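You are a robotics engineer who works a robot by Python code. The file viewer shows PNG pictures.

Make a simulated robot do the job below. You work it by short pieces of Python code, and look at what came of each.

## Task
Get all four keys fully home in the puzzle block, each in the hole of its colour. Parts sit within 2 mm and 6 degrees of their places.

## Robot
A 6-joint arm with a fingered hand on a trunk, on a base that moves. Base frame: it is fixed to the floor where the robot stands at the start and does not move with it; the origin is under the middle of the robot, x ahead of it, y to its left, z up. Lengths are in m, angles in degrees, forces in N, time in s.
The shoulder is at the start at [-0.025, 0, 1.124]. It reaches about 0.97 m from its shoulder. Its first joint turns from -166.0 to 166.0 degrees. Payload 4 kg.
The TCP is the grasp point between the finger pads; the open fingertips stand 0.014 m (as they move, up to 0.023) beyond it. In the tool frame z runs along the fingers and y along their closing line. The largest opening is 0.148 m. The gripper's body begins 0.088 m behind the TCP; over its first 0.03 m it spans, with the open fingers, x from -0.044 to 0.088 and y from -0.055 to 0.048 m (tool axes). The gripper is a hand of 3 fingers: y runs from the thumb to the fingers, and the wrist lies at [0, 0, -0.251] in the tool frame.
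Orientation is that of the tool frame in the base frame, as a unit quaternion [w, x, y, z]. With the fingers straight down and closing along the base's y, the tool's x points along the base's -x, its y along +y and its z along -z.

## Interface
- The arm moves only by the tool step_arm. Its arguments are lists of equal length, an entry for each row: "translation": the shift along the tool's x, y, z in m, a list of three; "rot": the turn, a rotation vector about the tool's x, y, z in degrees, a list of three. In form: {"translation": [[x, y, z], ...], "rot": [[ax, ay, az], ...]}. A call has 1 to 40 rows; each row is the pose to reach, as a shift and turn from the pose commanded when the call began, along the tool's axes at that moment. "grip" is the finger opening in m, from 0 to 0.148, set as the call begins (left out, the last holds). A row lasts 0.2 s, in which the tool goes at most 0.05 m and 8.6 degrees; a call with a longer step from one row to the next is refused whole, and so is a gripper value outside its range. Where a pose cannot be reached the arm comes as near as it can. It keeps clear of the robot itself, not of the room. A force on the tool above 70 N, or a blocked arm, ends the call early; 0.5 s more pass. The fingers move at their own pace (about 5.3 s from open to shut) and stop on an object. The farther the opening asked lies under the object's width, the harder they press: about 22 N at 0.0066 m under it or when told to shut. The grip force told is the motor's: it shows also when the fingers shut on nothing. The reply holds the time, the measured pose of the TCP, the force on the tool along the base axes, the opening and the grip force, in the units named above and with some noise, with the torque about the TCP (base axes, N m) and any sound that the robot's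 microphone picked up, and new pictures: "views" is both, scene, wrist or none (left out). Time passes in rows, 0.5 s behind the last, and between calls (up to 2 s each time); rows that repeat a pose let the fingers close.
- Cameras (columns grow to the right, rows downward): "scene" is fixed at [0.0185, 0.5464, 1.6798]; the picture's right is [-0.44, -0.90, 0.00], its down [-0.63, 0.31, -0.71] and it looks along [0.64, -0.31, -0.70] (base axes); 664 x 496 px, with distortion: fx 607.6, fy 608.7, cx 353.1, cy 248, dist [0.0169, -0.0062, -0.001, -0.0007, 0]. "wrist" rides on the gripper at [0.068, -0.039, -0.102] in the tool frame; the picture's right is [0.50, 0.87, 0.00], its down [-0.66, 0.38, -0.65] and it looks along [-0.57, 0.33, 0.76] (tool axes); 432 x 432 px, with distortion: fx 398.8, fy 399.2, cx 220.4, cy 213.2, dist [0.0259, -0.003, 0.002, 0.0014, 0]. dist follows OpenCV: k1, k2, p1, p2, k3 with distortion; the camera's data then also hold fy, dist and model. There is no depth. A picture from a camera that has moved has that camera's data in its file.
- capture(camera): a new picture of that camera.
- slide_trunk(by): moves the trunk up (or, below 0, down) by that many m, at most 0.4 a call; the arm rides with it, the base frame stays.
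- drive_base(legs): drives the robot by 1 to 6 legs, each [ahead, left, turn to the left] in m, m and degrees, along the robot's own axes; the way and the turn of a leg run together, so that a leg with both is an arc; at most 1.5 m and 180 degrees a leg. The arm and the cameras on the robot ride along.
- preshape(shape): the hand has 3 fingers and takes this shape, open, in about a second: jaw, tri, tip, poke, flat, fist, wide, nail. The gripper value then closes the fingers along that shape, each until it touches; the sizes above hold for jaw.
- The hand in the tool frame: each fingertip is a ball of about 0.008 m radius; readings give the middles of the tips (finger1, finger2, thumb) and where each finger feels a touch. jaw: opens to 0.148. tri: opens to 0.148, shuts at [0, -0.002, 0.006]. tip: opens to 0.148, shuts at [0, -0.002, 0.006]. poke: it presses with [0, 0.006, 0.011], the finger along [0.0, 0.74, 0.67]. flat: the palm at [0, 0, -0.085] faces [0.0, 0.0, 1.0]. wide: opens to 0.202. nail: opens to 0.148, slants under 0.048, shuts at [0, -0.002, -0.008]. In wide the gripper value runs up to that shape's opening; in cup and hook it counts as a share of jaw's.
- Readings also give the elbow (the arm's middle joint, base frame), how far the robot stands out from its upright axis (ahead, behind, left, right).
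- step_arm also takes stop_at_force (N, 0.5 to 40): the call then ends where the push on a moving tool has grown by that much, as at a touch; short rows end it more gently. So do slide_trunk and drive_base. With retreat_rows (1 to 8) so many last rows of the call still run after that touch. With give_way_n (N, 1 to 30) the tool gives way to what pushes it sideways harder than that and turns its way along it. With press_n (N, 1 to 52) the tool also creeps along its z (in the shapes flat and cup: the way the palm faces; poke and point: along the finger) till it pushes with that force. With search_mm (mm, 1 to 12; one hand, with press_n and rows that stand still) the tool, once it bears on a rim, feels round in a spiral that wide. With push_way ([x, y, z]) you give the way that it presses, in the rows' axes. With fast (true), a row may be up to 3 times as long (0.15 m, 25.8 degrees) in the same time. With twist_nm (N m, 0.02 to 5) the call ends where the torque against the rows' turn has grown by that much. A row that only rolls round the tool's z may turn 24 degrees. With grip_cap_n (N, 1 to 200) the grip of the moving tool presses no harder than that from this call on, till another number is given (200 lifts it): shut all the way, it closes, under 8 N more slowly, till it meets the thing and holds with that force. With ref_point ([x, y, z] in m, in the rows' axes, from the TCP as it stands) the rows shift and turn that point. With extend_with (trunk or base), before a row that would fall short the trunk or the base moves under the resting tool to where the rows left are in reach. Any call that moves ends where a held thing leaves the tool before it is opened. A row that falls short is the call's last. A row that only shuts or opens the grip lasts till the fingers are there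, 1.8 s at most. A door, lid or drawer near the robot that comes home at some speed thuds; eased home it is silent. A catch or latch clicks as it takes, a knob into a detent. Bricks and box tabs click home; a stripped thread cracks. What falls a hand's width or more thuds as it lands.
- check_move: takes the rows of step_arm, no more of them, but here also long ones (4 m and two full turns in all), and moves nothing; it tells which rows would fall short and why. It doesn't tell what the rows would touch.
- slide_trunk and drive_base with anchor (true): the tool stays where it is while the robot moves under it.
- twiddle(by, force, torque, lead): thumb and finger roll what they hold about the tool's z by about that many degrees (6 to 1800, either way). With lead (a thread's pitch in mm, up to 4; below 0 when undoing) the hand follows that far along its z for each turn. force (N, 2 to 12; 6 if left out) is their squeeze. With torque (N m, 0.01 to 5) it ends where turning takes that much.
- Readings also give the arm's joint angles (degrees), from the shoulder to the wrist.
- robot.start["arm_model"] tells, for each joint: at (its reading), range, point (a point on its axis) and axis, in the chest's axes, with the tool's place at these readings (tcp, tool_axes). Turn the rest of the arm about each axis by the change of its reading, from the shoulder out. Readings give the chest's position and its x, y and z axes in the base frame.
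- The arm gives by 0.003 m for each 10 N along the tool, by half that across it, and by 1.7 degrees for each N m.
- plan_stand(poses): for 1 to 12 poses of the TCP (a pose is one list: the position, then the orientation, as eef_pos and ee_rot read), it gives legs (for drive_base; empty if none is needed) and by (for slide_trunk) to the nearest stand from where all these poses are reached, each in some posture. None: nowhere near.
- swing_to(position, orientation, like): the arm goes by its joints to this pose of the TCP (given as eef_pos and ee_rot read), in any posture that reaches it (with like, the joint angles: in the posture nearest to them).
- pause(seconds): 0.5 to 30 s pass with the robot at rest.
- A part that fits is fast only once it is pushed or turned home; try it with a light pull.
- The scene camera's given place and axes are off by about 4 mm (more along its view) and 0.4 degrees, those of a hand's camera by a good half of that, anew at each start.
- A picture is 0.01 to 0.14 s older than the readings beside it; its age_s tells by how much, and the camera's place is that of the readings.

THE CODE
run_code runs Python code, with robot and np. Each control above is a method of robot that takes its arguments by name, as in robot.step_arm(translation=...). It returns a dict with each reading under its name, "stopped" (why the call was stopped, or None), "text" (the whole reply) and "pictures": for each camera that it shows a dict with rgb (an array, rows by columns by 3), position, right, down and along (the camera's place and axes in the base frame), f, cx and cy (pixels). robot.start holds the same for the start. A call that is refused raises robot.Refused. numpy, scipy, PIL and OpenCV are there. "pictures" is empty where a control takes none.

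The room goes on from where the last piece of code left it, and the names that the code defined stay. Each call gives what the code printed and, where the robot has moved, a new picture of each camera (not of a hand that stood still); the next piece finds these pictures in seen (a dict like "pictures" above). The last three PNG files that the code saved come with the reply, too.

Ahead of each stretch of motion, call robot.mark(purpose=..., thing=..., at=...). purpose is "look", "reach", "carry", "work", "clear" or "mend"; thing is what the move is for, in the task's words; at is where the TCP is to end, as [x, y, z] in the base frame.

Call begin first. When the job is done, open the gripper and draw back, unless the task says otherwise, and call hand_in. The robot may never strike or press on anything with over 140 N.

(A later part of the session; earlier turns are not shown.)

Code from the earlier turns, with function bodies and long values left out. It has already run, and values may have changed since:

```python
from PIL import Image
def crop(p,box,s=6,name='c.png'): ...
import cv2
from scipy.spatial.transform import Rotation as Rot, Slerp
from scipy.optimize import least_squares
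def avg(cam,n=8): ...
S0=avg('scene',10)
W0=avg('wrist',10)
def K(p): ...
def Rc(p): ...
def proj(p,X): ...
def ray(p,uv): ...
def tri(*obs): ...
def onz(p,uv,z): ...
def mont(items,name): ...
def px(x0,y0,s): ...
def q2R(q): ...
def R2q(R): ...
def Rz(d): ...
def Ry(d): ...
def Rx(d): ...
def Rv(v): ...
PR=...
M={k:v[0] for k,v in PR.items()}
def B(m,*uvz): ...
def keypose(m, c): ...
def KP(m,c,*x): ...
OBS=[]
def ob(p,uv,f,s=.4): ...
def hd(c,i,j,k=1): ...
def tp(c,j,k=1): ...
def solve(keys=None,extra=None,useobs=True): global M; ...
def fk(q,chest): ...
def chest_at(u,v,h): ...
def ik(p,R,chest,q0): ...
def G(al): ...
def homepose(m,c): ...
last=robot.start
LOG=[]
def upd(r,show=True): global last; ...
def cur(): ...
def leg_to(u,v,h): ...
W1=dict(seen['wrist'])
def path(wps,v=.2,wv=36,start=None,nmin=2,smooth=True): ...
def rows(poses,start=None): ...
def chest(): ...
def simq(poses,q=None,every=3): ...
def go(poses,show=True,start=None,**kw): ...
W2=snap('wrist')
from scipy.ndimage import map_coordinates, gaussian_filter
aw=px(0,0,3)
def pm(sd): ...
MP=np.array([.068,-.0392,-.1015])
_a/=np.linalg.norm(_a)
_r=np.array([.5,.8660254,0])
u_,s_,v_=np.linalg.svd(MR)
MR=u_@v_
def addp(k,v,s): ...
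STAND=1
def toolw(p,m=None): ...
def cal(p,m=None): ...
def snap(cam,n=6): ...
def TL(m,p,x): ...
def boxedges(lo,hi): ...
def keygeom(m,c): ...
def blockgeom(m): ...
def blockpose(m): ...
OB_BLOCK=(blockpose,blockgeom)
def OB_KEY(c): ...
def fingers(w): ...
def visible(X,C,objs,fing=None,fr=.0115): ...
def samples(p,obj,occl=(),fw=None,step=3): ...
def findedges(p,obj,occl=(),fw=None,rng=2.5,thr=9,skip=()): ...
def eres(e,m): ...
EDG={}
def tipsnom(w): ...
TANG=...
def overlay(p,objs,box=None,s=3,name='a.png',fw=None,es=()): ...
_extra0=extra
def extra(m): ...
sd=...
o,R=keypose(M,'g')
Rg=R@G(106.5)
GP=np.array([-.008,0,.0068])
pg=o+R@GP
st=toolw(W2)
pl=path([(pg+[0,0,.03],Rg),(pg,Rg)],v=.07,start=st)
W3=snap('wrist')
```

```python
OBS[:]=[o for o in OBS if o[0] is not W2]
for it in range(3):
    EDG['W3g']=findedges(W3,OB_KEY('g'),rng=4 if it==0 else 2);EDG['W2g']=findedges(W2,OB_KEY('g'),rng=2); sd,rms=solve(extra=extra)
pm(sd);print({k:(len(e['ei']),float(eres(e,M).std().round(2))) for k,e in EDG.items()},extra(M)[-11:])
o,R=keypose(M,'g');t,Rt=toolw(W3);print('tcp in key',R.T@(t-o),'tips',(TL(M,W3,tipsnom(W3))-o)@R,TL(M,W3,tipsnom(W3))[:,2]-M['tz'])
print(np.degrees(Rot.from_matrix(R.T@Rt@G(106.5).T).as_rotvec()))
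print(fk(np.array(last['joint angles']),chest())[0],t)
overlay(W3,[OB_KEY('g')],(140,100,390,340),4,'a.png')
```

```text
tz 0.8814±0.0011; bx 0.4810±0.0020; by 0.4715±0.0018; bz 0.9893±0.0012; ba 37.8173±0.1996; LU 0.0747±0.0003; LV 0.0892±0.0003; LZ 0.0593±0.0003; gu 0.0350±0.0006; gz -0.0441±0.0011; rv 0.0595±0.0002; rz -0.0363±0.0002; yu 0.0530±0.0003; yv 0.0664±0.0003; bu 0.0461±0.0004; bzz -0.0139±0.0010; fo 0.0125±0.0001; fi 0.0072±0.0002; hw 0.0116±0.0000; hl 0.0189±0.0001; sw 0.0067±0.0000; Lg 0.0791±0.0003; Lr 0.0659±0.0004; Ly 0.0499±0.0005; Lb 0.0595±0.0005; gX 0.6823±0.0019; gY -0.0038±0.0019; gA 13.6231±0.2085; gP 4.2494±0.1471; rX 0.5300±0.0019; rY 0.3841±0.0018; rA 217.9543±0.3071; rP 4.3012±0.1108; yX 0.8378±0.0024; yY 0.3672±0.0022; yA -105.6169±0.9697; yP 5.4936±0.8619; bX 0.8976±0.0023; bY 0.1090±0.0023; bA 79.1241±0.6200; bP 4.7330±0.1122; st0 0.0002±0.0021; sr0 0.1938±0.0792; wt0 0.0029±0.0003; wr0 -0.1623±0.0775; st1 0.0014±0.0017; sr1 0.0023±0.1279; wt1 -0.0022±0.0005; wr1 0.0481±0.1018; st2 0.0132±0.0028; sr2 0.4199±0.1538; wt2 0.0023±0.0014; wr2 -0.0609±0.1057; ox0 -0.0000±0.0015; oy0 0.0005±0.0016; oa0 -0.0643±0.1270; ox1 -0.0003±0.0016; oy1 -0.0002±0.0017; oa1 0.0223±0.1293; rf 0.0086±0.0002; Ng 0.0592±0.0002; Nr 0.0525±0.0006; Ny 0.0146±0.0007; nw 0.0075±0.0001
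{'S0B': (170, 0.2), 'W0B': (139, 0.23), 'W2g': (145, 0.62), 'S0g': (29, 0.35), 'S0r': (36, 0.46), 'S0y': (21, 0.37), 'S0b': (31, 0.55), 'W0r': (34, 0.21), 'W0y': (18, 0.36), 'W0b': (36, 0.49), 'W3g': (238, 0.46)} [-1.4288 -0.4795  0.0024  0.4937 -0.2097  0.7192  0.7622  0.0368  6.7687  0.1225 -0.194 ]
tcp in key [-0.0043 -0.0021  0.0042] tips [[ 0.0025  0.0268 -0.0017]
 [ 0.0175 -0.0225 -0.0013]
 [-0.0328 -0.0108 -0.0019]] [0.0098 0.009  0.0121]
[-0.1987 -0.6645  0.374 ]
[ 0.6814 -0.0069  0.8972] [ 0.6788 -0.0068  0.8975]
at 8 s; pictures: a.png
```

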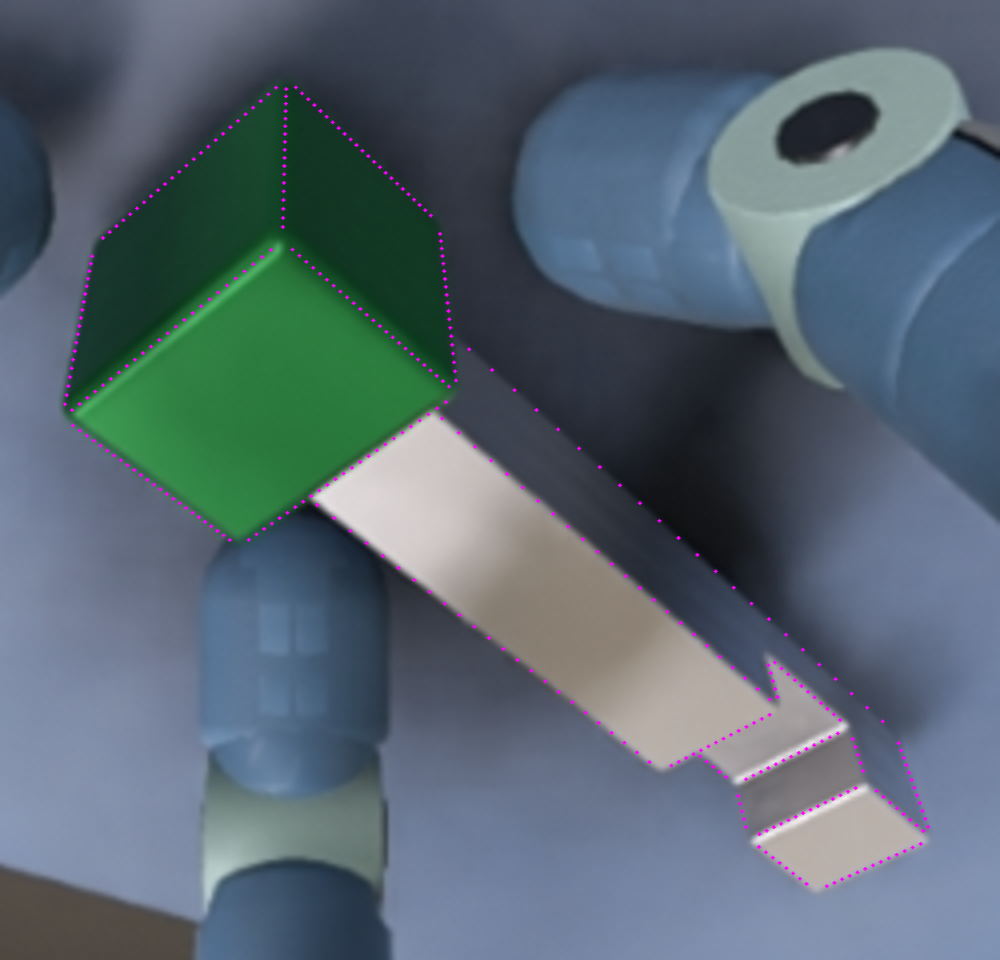

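```python
st=toolw(W3);tgt=o+R@np.array([-.0076,-.0004,.0072])
pl=[(tgt,st[1])]*7
r=go(pl,start=st,grip=0.0)
W4=snap('wrist');print(toolw(W4)[0]-tgt,fk(np.array(last['joint angles']),chest())[0])
overlay(W4,[OB_KEY('g')],None,3,'a.png')
```

```text
time_s: 10.1
eef_pos: [0.6767, -0.0069, 0.9]
ee_rot: [-0.022, 0.497, 0.867, -0.023]
contact_force: [-0.2, -0.2, -0.6]
mean force: [-0.3, 0.21, 0.41]
wrist_torque: [0.02, 0.0, 0.0]
finger_gap: 0.0227
grasp_force: 22.1
shape: jaw
fingertips: [[0.015, 0.0077, 0.0048], [-0.0148, 0.0093, 0.0053], [-0.0003, -0.0176, 0.0055]]
touch: [[0.0108, 0.0071, 0.0044], [-0.0119, 0.0069, 0.0063], [-0.0014, -0.0132, 0.0054]]
joint angles: [55.4, 57.9, 0.0, 53.3, 4.6, 67.6, -49.9]
elbow: [0.3838, 0.1099, 1.2636]
joints allow a turn about the tool's z of: [220.0, -120.0]
trunk travel left (down, up): [-0.274, 0.043]
robot x, y, heading: [0.0634, 0.2111, 37.5]
stands out: [0.421, 0.279, 0.336, 0.609]
chest position: [0.023, 0.1804, 1.1281]
chest axes: [[0.7841, 0.6061, -0.1336], [-0.6116, 0.7912, 0.0], [0.1057, 0.0817, 0.991]]
[ 0.0004 -0.0002 -0.001 ] [ 0.6778 -0.0064  0.8994]
at 10 s; pictures: scene, wrist, a.png
```

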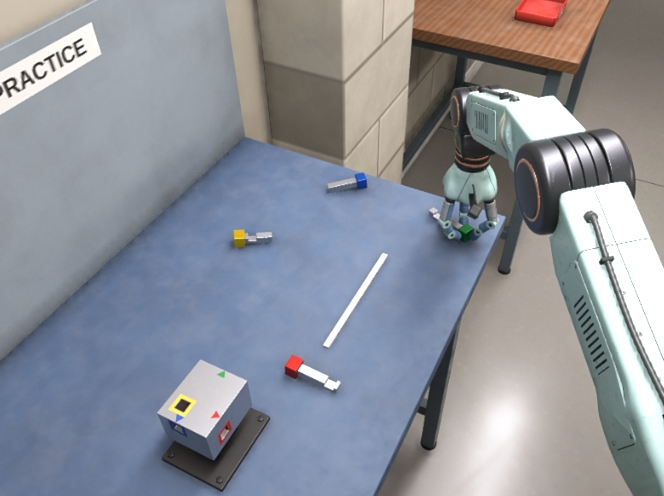

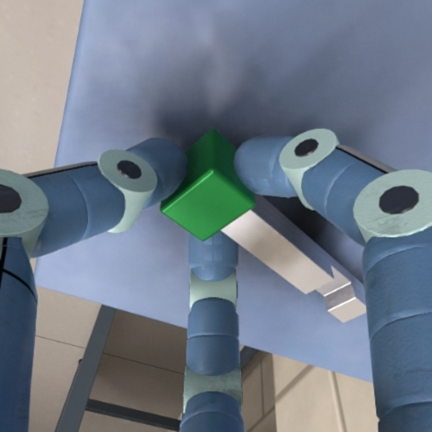

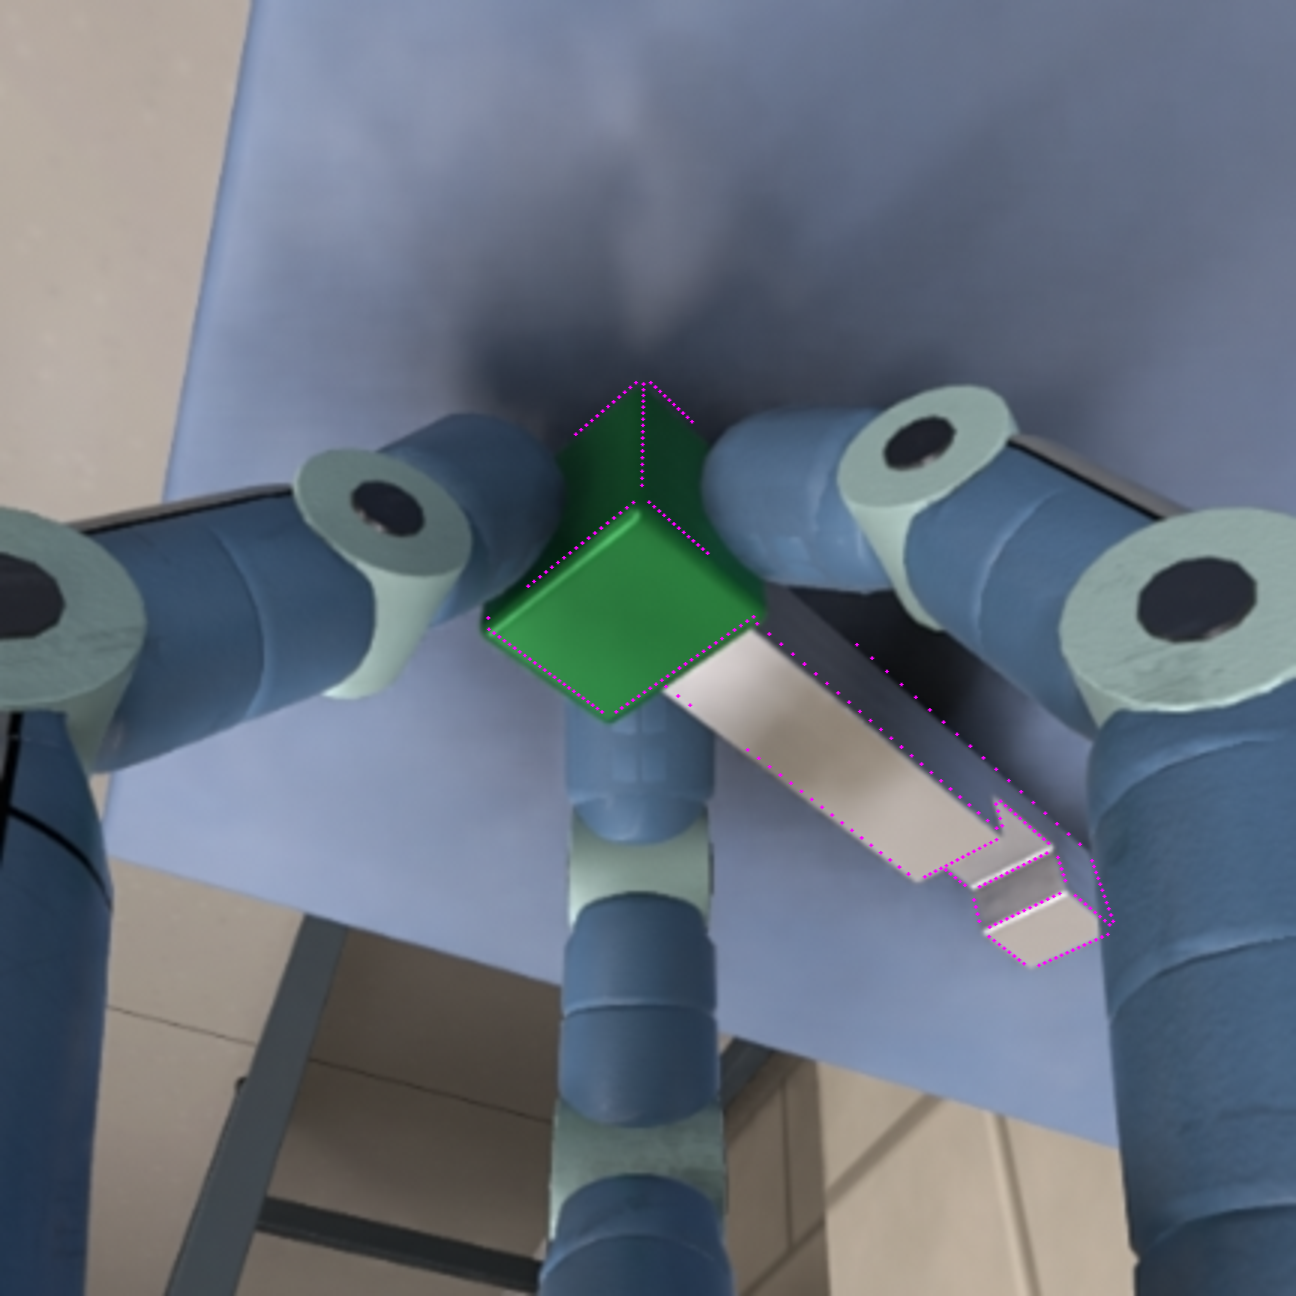

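```python
def fitpose(p,geom,o,R,occl=(),rngs=(6,4,2.5,2),fw=None,sig=(.003,3.),skip=(),thr=9):
    """free 6-dof fit of one object in one picture (world frame of that picture)"""
    S={'x':np.zeros(6)}
    obj=(lambda m:(o+R@S['x'][:3]*sig[0],R@Rv(S['x'][3:]*sig[1])),geom)
    for rg in rngs:
        e=findedges(p,obj,occl,fw,rng=rg,skip=skip,thr=thr)
        def f(x): S['x']=x; return np.r_[x,eres(e,M)/.5]
        s=least_squares(f,S['x'],loss='cauchy',f_scale=1.5);S['x']=s.x
    print(' fit n',len(e['ei']),'rms %.2f'%np.sqrt(np.mean(eres(e,M)**2)),'shift',S['x'][:3]*sig[0],'rot',S['x'][3:]*sig[1])
    return obj,e
def inhand(w,obj):
    t,Rt=toolw(w);o,R=obj[0](M);return Rt.T@(o-t),Rt.T@R
def tool_for(H,o,R):
    Rt=R@H[1].T;return o-Rt@H[0],Rt
KG=lambda c:(lambda m:keygeom(m,c))
obj,e=fitpose(W4,KG('g'),*keypose(M,'g'));H=inhand(W4,obj);print(H)
oh,Rh=homepose(M,'g');st=toolw(W4)
pe,Re=tool_for(H,oh-Rh[:,0]*(M['Lg']+.025),Rh)
pl=path([(st[0]+[0,0,.07],st[1]),(pe-Rh[:,0]*.1+[0,0,.03],Re),(pe,Re)],v=.2,wv=38,start=st)
print(len(pl));simq(pl);print(robot.check_move(**rows(pl,st))['text'])
robot.mark(purpose='carry',thing='green key',at=pe.tolist())
r=go(pl,start=st)
W5=snap('wrist');S5=snap('scene');print(toolw(W5)[0]-pe)
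def held(w,H):
    t,Rt=toolw(w);return t+Rt@H[0],Rt@H[1]
kob,e=fitpose(W5,KG('g'),*held(W5,H))
overlay(W5,[kob,OB_BLOCK],None,3,'a.png');overlay(S5,[kob,OB_BLOCK],(150,290,330,470),6,'b.png')
```

```text
fit n 195 rms 0.42 shift [ 0.0009 -0.0009  0.0001] rot [1.0563 0.6374 0.4486]
(array([-0.0025,  0.0076,  0.0062]), array([[-0.2816,  0.9592, -0.0265],
       [ 0.9593,  0.282 ,  0.0136],
       [ 0.0205, -0.0216, -0.9996]]))
19
0 [ 0.676 -0.003  0.917] [ 55.  56.   0.  54.   5.  68. -51.] 0.0
3 [0.668 0.06  0.963] [ 51.  47.   0.  63.   5.  67. -66.] 0.0
6 [0.661 0.121 0.973] [ 46.  42.   0.  70.   5.  64. -83.] 0.0
9 [0.655 0.179 0.976] [  40.   39.    0.   74.    5.   61. -100.] 0.0
12 [0.644 0.245 0.976] [  34.   37.    0.   78.    5.   59. -116.] 0.0
15 [0.616 0.335 0.968] [  26.   34.    0.   83.    6.   56. -128.] 0.0
18 [0.577 0.404 0.951] [  18.   33.    0.   88.    5.   51. -127.] 0.0
every row is in reach
fingertips at the last pose, as now bent (base frame): [[0.564, 0.397, 0.946], [0.581, 0.422, 0.946], [0.594, 0.394, 0.946]]
time_s: 14.5
eef_pos: [0.5792, 0.4039, 0.9511]
ee_rot: [0.006, -0.453, 0.891, 0.014]
contact_force: [-0.4, 0.1, -1.1]
wrist_torque: [-0.04, -0.03, -0.03]
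finger_gap: 0.0227
grasp_force: 22.1
shape: jaw
fingertips: [[0.015, 0.0077, 0.0048], [-0.0161, 0.0084, 0.0061], [-0.0003, -0.0176, 0.0055]]
touch: [[0.0101, 0.0072, 0.0048], [-0.0122, 0.0078, 0.0044], [-0.0013, -0.0134, 0.005]]
joint angles: [17.7, 33.4, 0.0, 86.9, 5.0, 52.0, -126.9]
elbow: [0.3012, 0.3008, 1.383]
joints allow a turn about the tool's z of: [300.0, -40.0]
trunk travel left (down, up): [-0.274, 0.043]
robot x, y, heading: [0.0634, 0.2111, 37.5]
stands out: [0.575, 0.279, 0.336, 0.26]
chest position: [0.023, 0.1803, 1.1281]
chest axes: [[0.7841, 0.6061, -0.1336], [-0.6116, 0.7912, 0.0001], [0.1057, 0.0817, 0.991]]
[ 0.0007  0.001  -0.0004]
 fit n 199 rms 0.53 shift [-0.0005  0.      0.0001] rot [ 0.1986  0.1624 -0.6977]
at 14 s; pictures: scene, wrist, a.png, b.png
```

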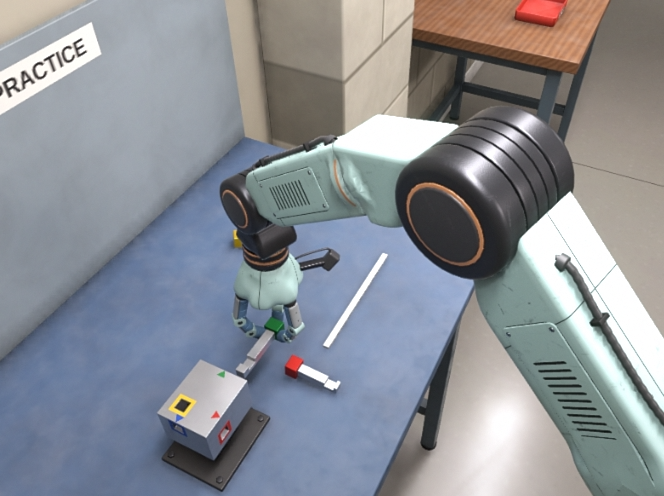

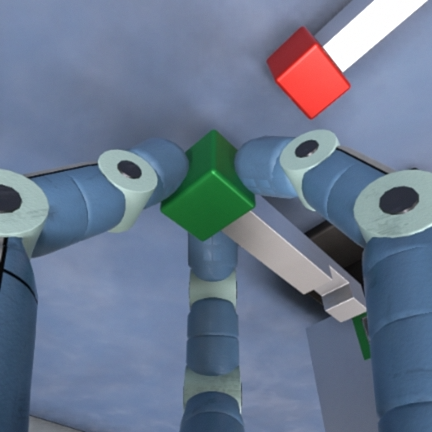

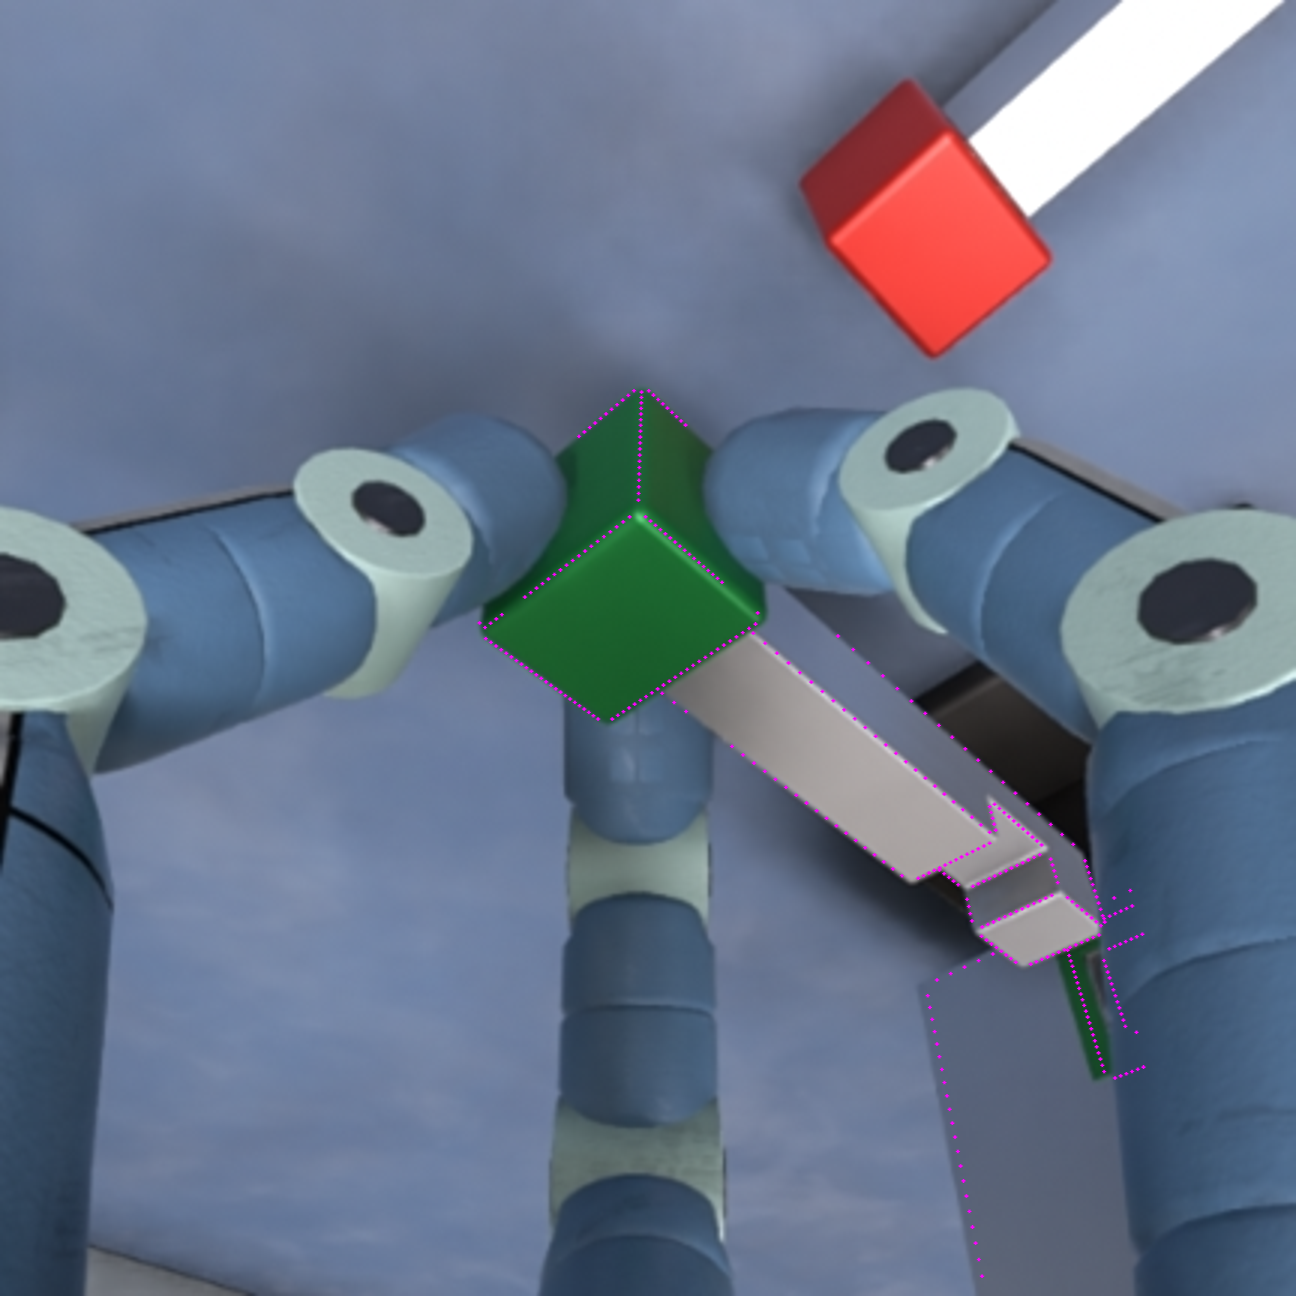

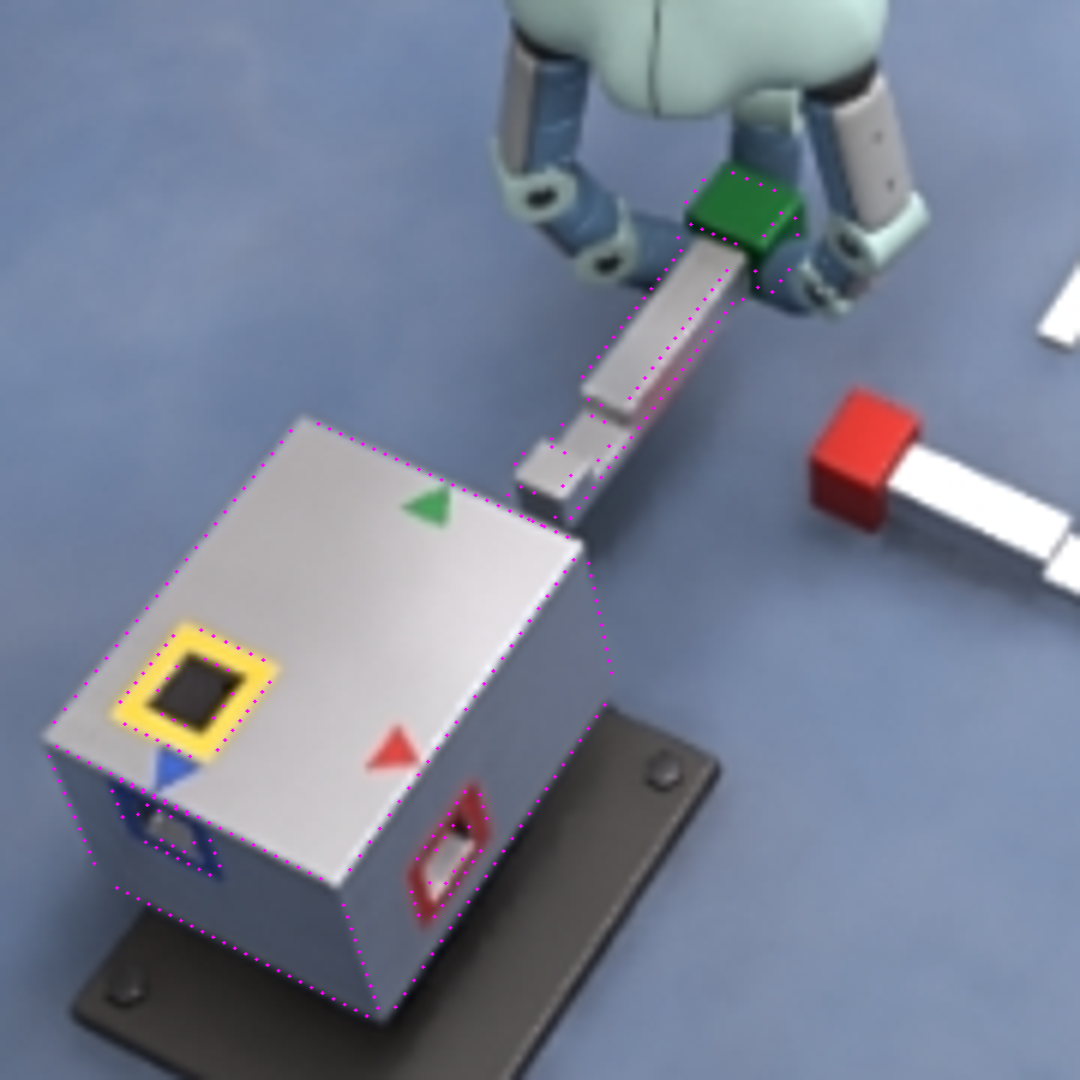

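```python
def toolw(p,m=None):
    m=m or M;k=p['st']
    if 'tc' not in p:
        R=Rc(p).T@MR;p['tc']=(p['position']-R@MP,R)
    t,R=p['tc'];A=Rz(m['oa%d'%k]);t=A@t+[m['ox%d'%k],m['oy%d'%k],0];R=A@R
    if 'nm' in p:
        n=p['nm'];t=t+[m[n+'_t%d'%i] for i in range(3)];R=Rv([m[n+'_r%d'%i] for i in range(3)])@R
    return t,R
def reg(p,n):
    p['nm']=n
    for i in range(3): addp(n+'_t%d'%i,0,.0006);addp(n+'_r%d'%i,0,.08)
def freeobj(n,c,o,R):
    for i in range(3): addp(n+'_t%d'%i,0,.005);addp(n+'_r%d'%i,0,5)
    return (lambda m:(o+R@[m[n+'_t%d'%i] for i in range(3)],R@Rv([m[n+'_r%d'%i] for i in range(3)])),KG(c))
for p,n in [(W0,'W0'),(W2,'W2'),(W3,'W3'),(W5,'W5')]: reg(p,n)
MASK=np.zeros((432,432),np.uint8)
for poly in [[(0,500),(300,478),(300,450),(385,450),(460,408),(530,425),(570,490),(550,555),(440,630),(385,698),(95,775),(116,900),(80,1296),(0,1296)],
 [(700,480),(730,425),(880,402),(970,385),(1020,430),(1170,515),(1296,505),(1296,1296),(1143,1296),(1100,950),(1085,750),(920,635),(895,598),(770,588),(720,550)],
 [(562,705),(608,728),(668,700),(716,740),(735,1296),(535,1296)]]:
    cv2.fillPoly(MASK,[(np.array(poly)/3).round().astype(np.int32)],1)
MASK=cv2.dilate(MASK,np.ones((5,5),np.uint8));W5['mask']=MASK;W4['mask']=MASK
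_find0=findedges
def findedges(p,obj,occl=(),fw=None,rng=2.5,thr=9,skip=()):
    o,R=obj[0](M);E,bx=obj[1](M);skip=list(skip)
    if len(bx)>1 and p['cam']=='w' and np.linalg.norm(o-p['position'])<.3:
        C=(cal(p)['position']-o)@R;mid=(np.array(bx[0][0])+bx[0][1])/2
        for i in range(12):
            if all((C[k]-E[i,0,k])*(E[i,0,k]-mid[k])>0 for k in range(3) if k!=i//4): skip.append(i)
    e=_find0(p,obj,occl,fw,rng,thr,skip)
    if 'mask' in p:
        ok=p['mask'][np.clip(e['uv'][:,1].round().astype(int),0,p['mask'].shape[0]-1),np.clip(e['uv'][:,0].round().astype(int),0,p['mask'].shape[1]-1)]==0
        for k in ('ei','ts','uv','n'): e[k]=e[k][ok]
    return e
K5=freeobj('K5','g',*kob[0](M))
import time
def pm(sd): print('; '.join('%s %.4f±%.4f'%(k,M[k],sd[k]) for k in sd if '_' not in k))
def rel(obj,c):
    o,R=obj[0](M);oh,Rh=homepose(M,c);print('tip in hole frame mm',(Rh.T@(o+R[:,0]*M['L'+c]-oh)*1e3).round(2),'head',(Rh.T@(o-oh)*1e3).round(2),'rot',np.degrees(Rot.from_matrix(Rh.T@R).as_rotvec()).round(2))
for rg in (5,2.5,2):
    t0=time.time()
    EDG['W5B']=findedges(W5,OB_BLOCK,[K5],rng=rg,thr=5);EDG['W5k']=findedges(W5,K5,rng=2,thr=6);EDG['W5r']=findedges(W5,OB_KEY('r'),rng=rg*1.5 if rg>2 else 2);EDG['S5k']=findedges(S5,K5,[OB_BLOCK],W5,rng=2 if rg>3 else 1.3)
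    EDG['W3g']=findedges(W3,OB_KEY('g'),rng=2);EDG['W2g']=findedges(W2,OB_KEY('g'),rng=2);EDG['S5B']=findedges(S5,OB_BLOCK,rng=1.3)
    sd,rms=solve(extra=extra);print(rms,time.time()-t0);rel(K5,'g')
pm(sd);print({k:(len(e['ei']),float(eres(e,M).std().round(2))) for k,e in EDG.items()},extra(M)[-11:])
for n in ('W0','W2','W3','W5'): print(n,np.array([M[n+'_t%d'%i]*1e3 for i in range(3)]+[M[n+'_r%d'%i] for i in range(3)]).round(2))
overlay(W5,[K5,OB_BLOCK],(270,240,400,432),7,'a.png',es=[EDG['W5B']]);overlay(S5,[K5,OB_BLOCK],(200,300,310,400),10,'b.png',es=[EDG['S5k']])
```

```text
0.4714525766977036 13.202556133270264
tip in hole frame mm [-25.69  -0.24   0.61] head [-105.41    1.06    0.38] rot [-0.05 -0.17 -0.93]
0.5002389322304309 4.288345098495483
tip in hole frame mm [-25.59  -0.06   0.26] head [-105.42    1.2    -0.07] rot [ 0.11 -0.24 -0.91]
0.5010985591320618 3.322556495666504
tip in hole frame mm [-25.58  -0.03   0.21] head [-105.44    1.26   -0.13] rot [ 0.1  -0.25 -0.92]
tz 0.8783±0.0012; bx 0.4815±0.0016; by 0.4739±0.0018; bz 0.9873±0.0010; ba 37.6970±0.1624; LU 0.0751±0.0003; LV 0.0900±0.0003; LZ 0.0600±0.0003; gu 0.0354±0.0002; gz -0.0442±0.0003; rv 0.0599±0.0003; rz -0.0366±0.0003; yu 0.0533±0.0003; yv 0.0669±0.0003; bu 0.0465±0.0004; bzz -0.0141±0.0010; fo 0.0125±0.0001; fi 0.0077±0.0001; hw 0.0119±0.0001; hl 0.0199±0.0001; sw 0.0068±0.0000; Lg 0.0799±0.0004; Lr 0.0659±0.0004; Ly 0.0498±0.0006; Lb 0.0596±0.0006; gX 0.6835±0.0019; gY -0.0053±0.0019; gA 13.7499±0.1899; gP 3.5764±0.0889; rX 0.5305±0.0016; rY 0.3854±0.0017; rA 217.7949±0.1957; rP 4.4701±0.1138; yX 0.8403±0.0023; yY 0.3678±0.0022; yA -105.9868±0.9546; yP 5.2336±0.8531; bX 0.9004±0.0024; bY 0.1084±0.0022; bA 79.0829±0.6175; bP 4.8242±0.1110; st0 -0.0024±0.0020; sr0 0.2428±0.0822; wt0 0.0031±0.0003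; wr0 -0.2236±0.0989; st1 0.0013±0.0017; sr1 -0.0977±0.1214; wt1 -0.0023±0.0004; wr1 0.0834±0.1110; st2 0.0078±0.0024; sr2 0.3737±0.1167; wt2 0.0011±0.0009; wr2 -0.1623±0.0937; ox0 -0.0002±0.0015; oy0 0.0002±0.0015; oa0 0.0092±0.1167; ox1 -0.0004±0.0015; oy1 -0.0010±0.0015; oa1 -0.0173±0.1117; rf 0.0087±0.0002; Ng 0.0599±0.0003; Nr 0.0524±0.0006; Ny 0.0142±0.0007; nw 0.0075±0.0001
{'S0B': (170, 0.21), 'W0B': (139, 0.25), 'W2g': (114, 0.39), 'S0g': (29, 0.3), 'S0r': (36, 0.37), 'S0y': (21, 0.36), 'S0b': (31, 0.51), 'W0r': (34, 0.17), 'W0y': (18, 0.4), 'W0b': (36, 0.47), 'W3g': (213, 0.35), 'W5B': (49, 0.32), 'W5k': (158, 0.23), 'W5r': (112, 0.53), 'S5k': (46, 0.29), 'S5B': (164, 0.19)} [-1.4886 -1.1524  0.008   0.6692  0.1924  0.9165  0.6984 -0.0239 -0.4089  0.8569 -0.2217]
W0 [-0.02  0.02  0.38 -0.    0.03  0.  ]
W2 [ 0.05 -0.03  0.65 -0.03 -0.04  0.05]
W3 [ 0.15  0.24 -0.7  -0.04  0.07 -0.03]
W5 [-0.24 -0.3  -0.19 -0.    0.06 -0.04]
at 14 s; pictures: a.png, b.png
```

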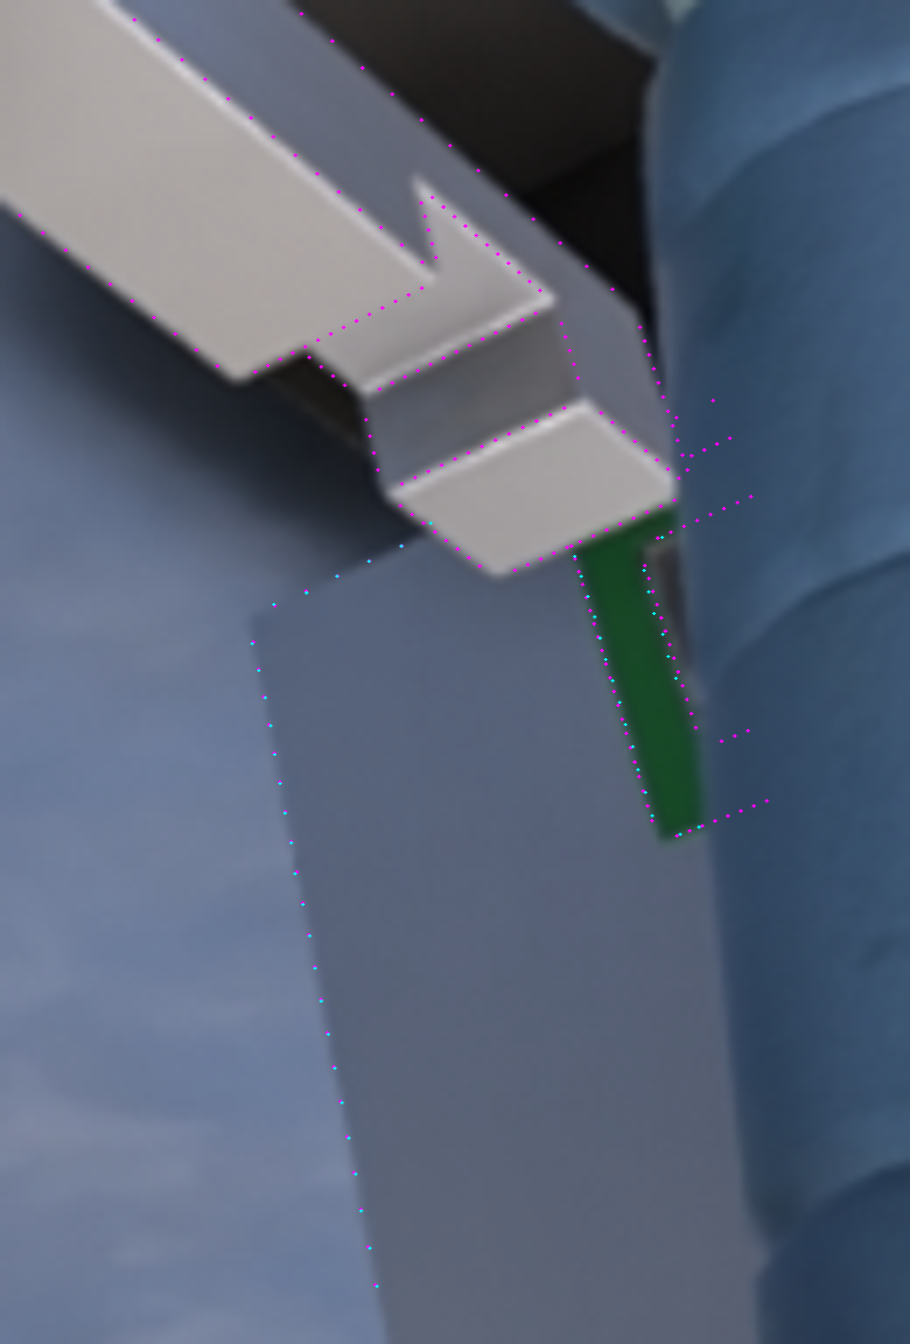

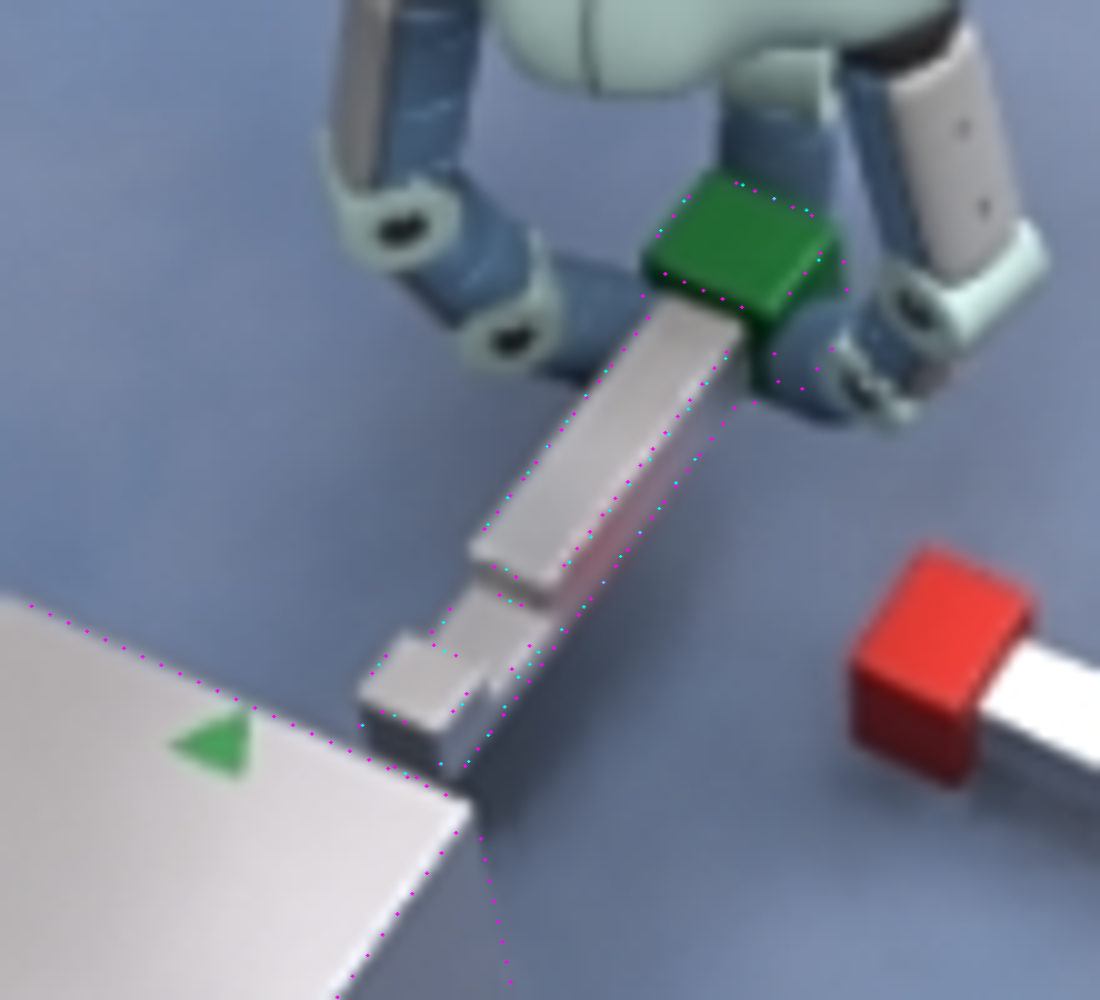

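```python
t,Rt=toolw(W5);a5=px(200,300,10)
for n,uv in [('PIP',(400,228)),('DIP',(511,340))]:
    o,d=ray(cal(S5),a5(*uv));o=Rz(-150)@Rt.T@(o-t);d=Rz(-150)@Rt.T@d;print(n,o+d*(-.0095-o[1])/d[1])
H=inhand(W5,K5);oh,Rh=homepose(M,'g');st=toolw(W5)
def atdepth(c,d,off=(0,0)):
    oh,Rh=homepose(M,c);return tool_for(H,oh+Rh@[d-M['L'+c],off[0],off[1]],Rh)
pl=[atdepth('g',d) for d in (-.021,-.016,-.011,-.006,-.003,-.001,.001,.003,.006,.01,.015,.02,.025,.029)]
robot.mark(purpose='work',thing='green key',at=pl[-1][0].tolist())
r=go(pl,start=st,stop_at_force=6)
W6=snap('wrist');W6['mask']=MASK;S6=snap('scene');print(Rh.T@(toolw(W6)[0]-pl[-1][0]))
kob,e=fitpose(W6,KG('g'),*held(W6,H),occl=[OB_BLOCK]);rel(kob,'g')
overlay(W6,[kob,OB_BLOCK],None,3,'a.png');mont([(S6,(150,290,330,470),6)],'b.png')
```

```text
PIP [ 0.0497 -0.0095 -0.0398]
DIP [ 0.0365 -0.0095 -0.009 ]
time_s: 17.8
eef_pos: [0.5468, 0.4475, 0.9511]
ee_rot: [0.008, -0.461, 0.887, 0.01]
contact_force: [0.7, -0.5, -0.9]
wrist_torque: [0.04, -0.01, 0.0]
finger_gap: 0.0228
grasp_force: 21.9
shape: jaw
fingertips: [[0.0146, 0.0089, 0.006], [-0.0161, 0.0084, 0.0061], [0.0003, -0.0171, 0.0054]]
touch: [[0.0102, 0.0068, 0.0048], [-0.0129, 0.0072, 0.0054], [-0.0011, -0.0132, 0.006]]
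joint angles: [12.1, 31.3, 0.0, 90.5, 3.7, 49.8, -121.5]
elbow: [0.2792, 0.3199, 1.3921]
joints allow a turn about the tool's z of: [290.0, -50.0]
trunk travel left (down, up): [-0.274, 0.043]
robot x, y, heading: [0.0634, 0.2111, 37.5]
stands out: [0.574, 0.279, 0.336, 0.26]
chest position: [0.023, 0.1804, 1.1281]
chest axes: [[0.7841, 0.6061, -0.1336], [-0.6116, 0.7912, 0.0], [0.1057, 0.0817, 0.991]]
[ 0.0008  0.0002 -0.0002]
 fit n 89 rms 0.10 shift [0.0002 0.     0.0002] rot [-0.0586 -0.4656 -0.3035]
tip in hole frame mm [29.95 -0.03  0.43] head [-49.92   0.2   -0.  ] rot [-0.41 -0.31 -0.17]
at 18 s; pictures: scene, wrist, a.png, b.png
```

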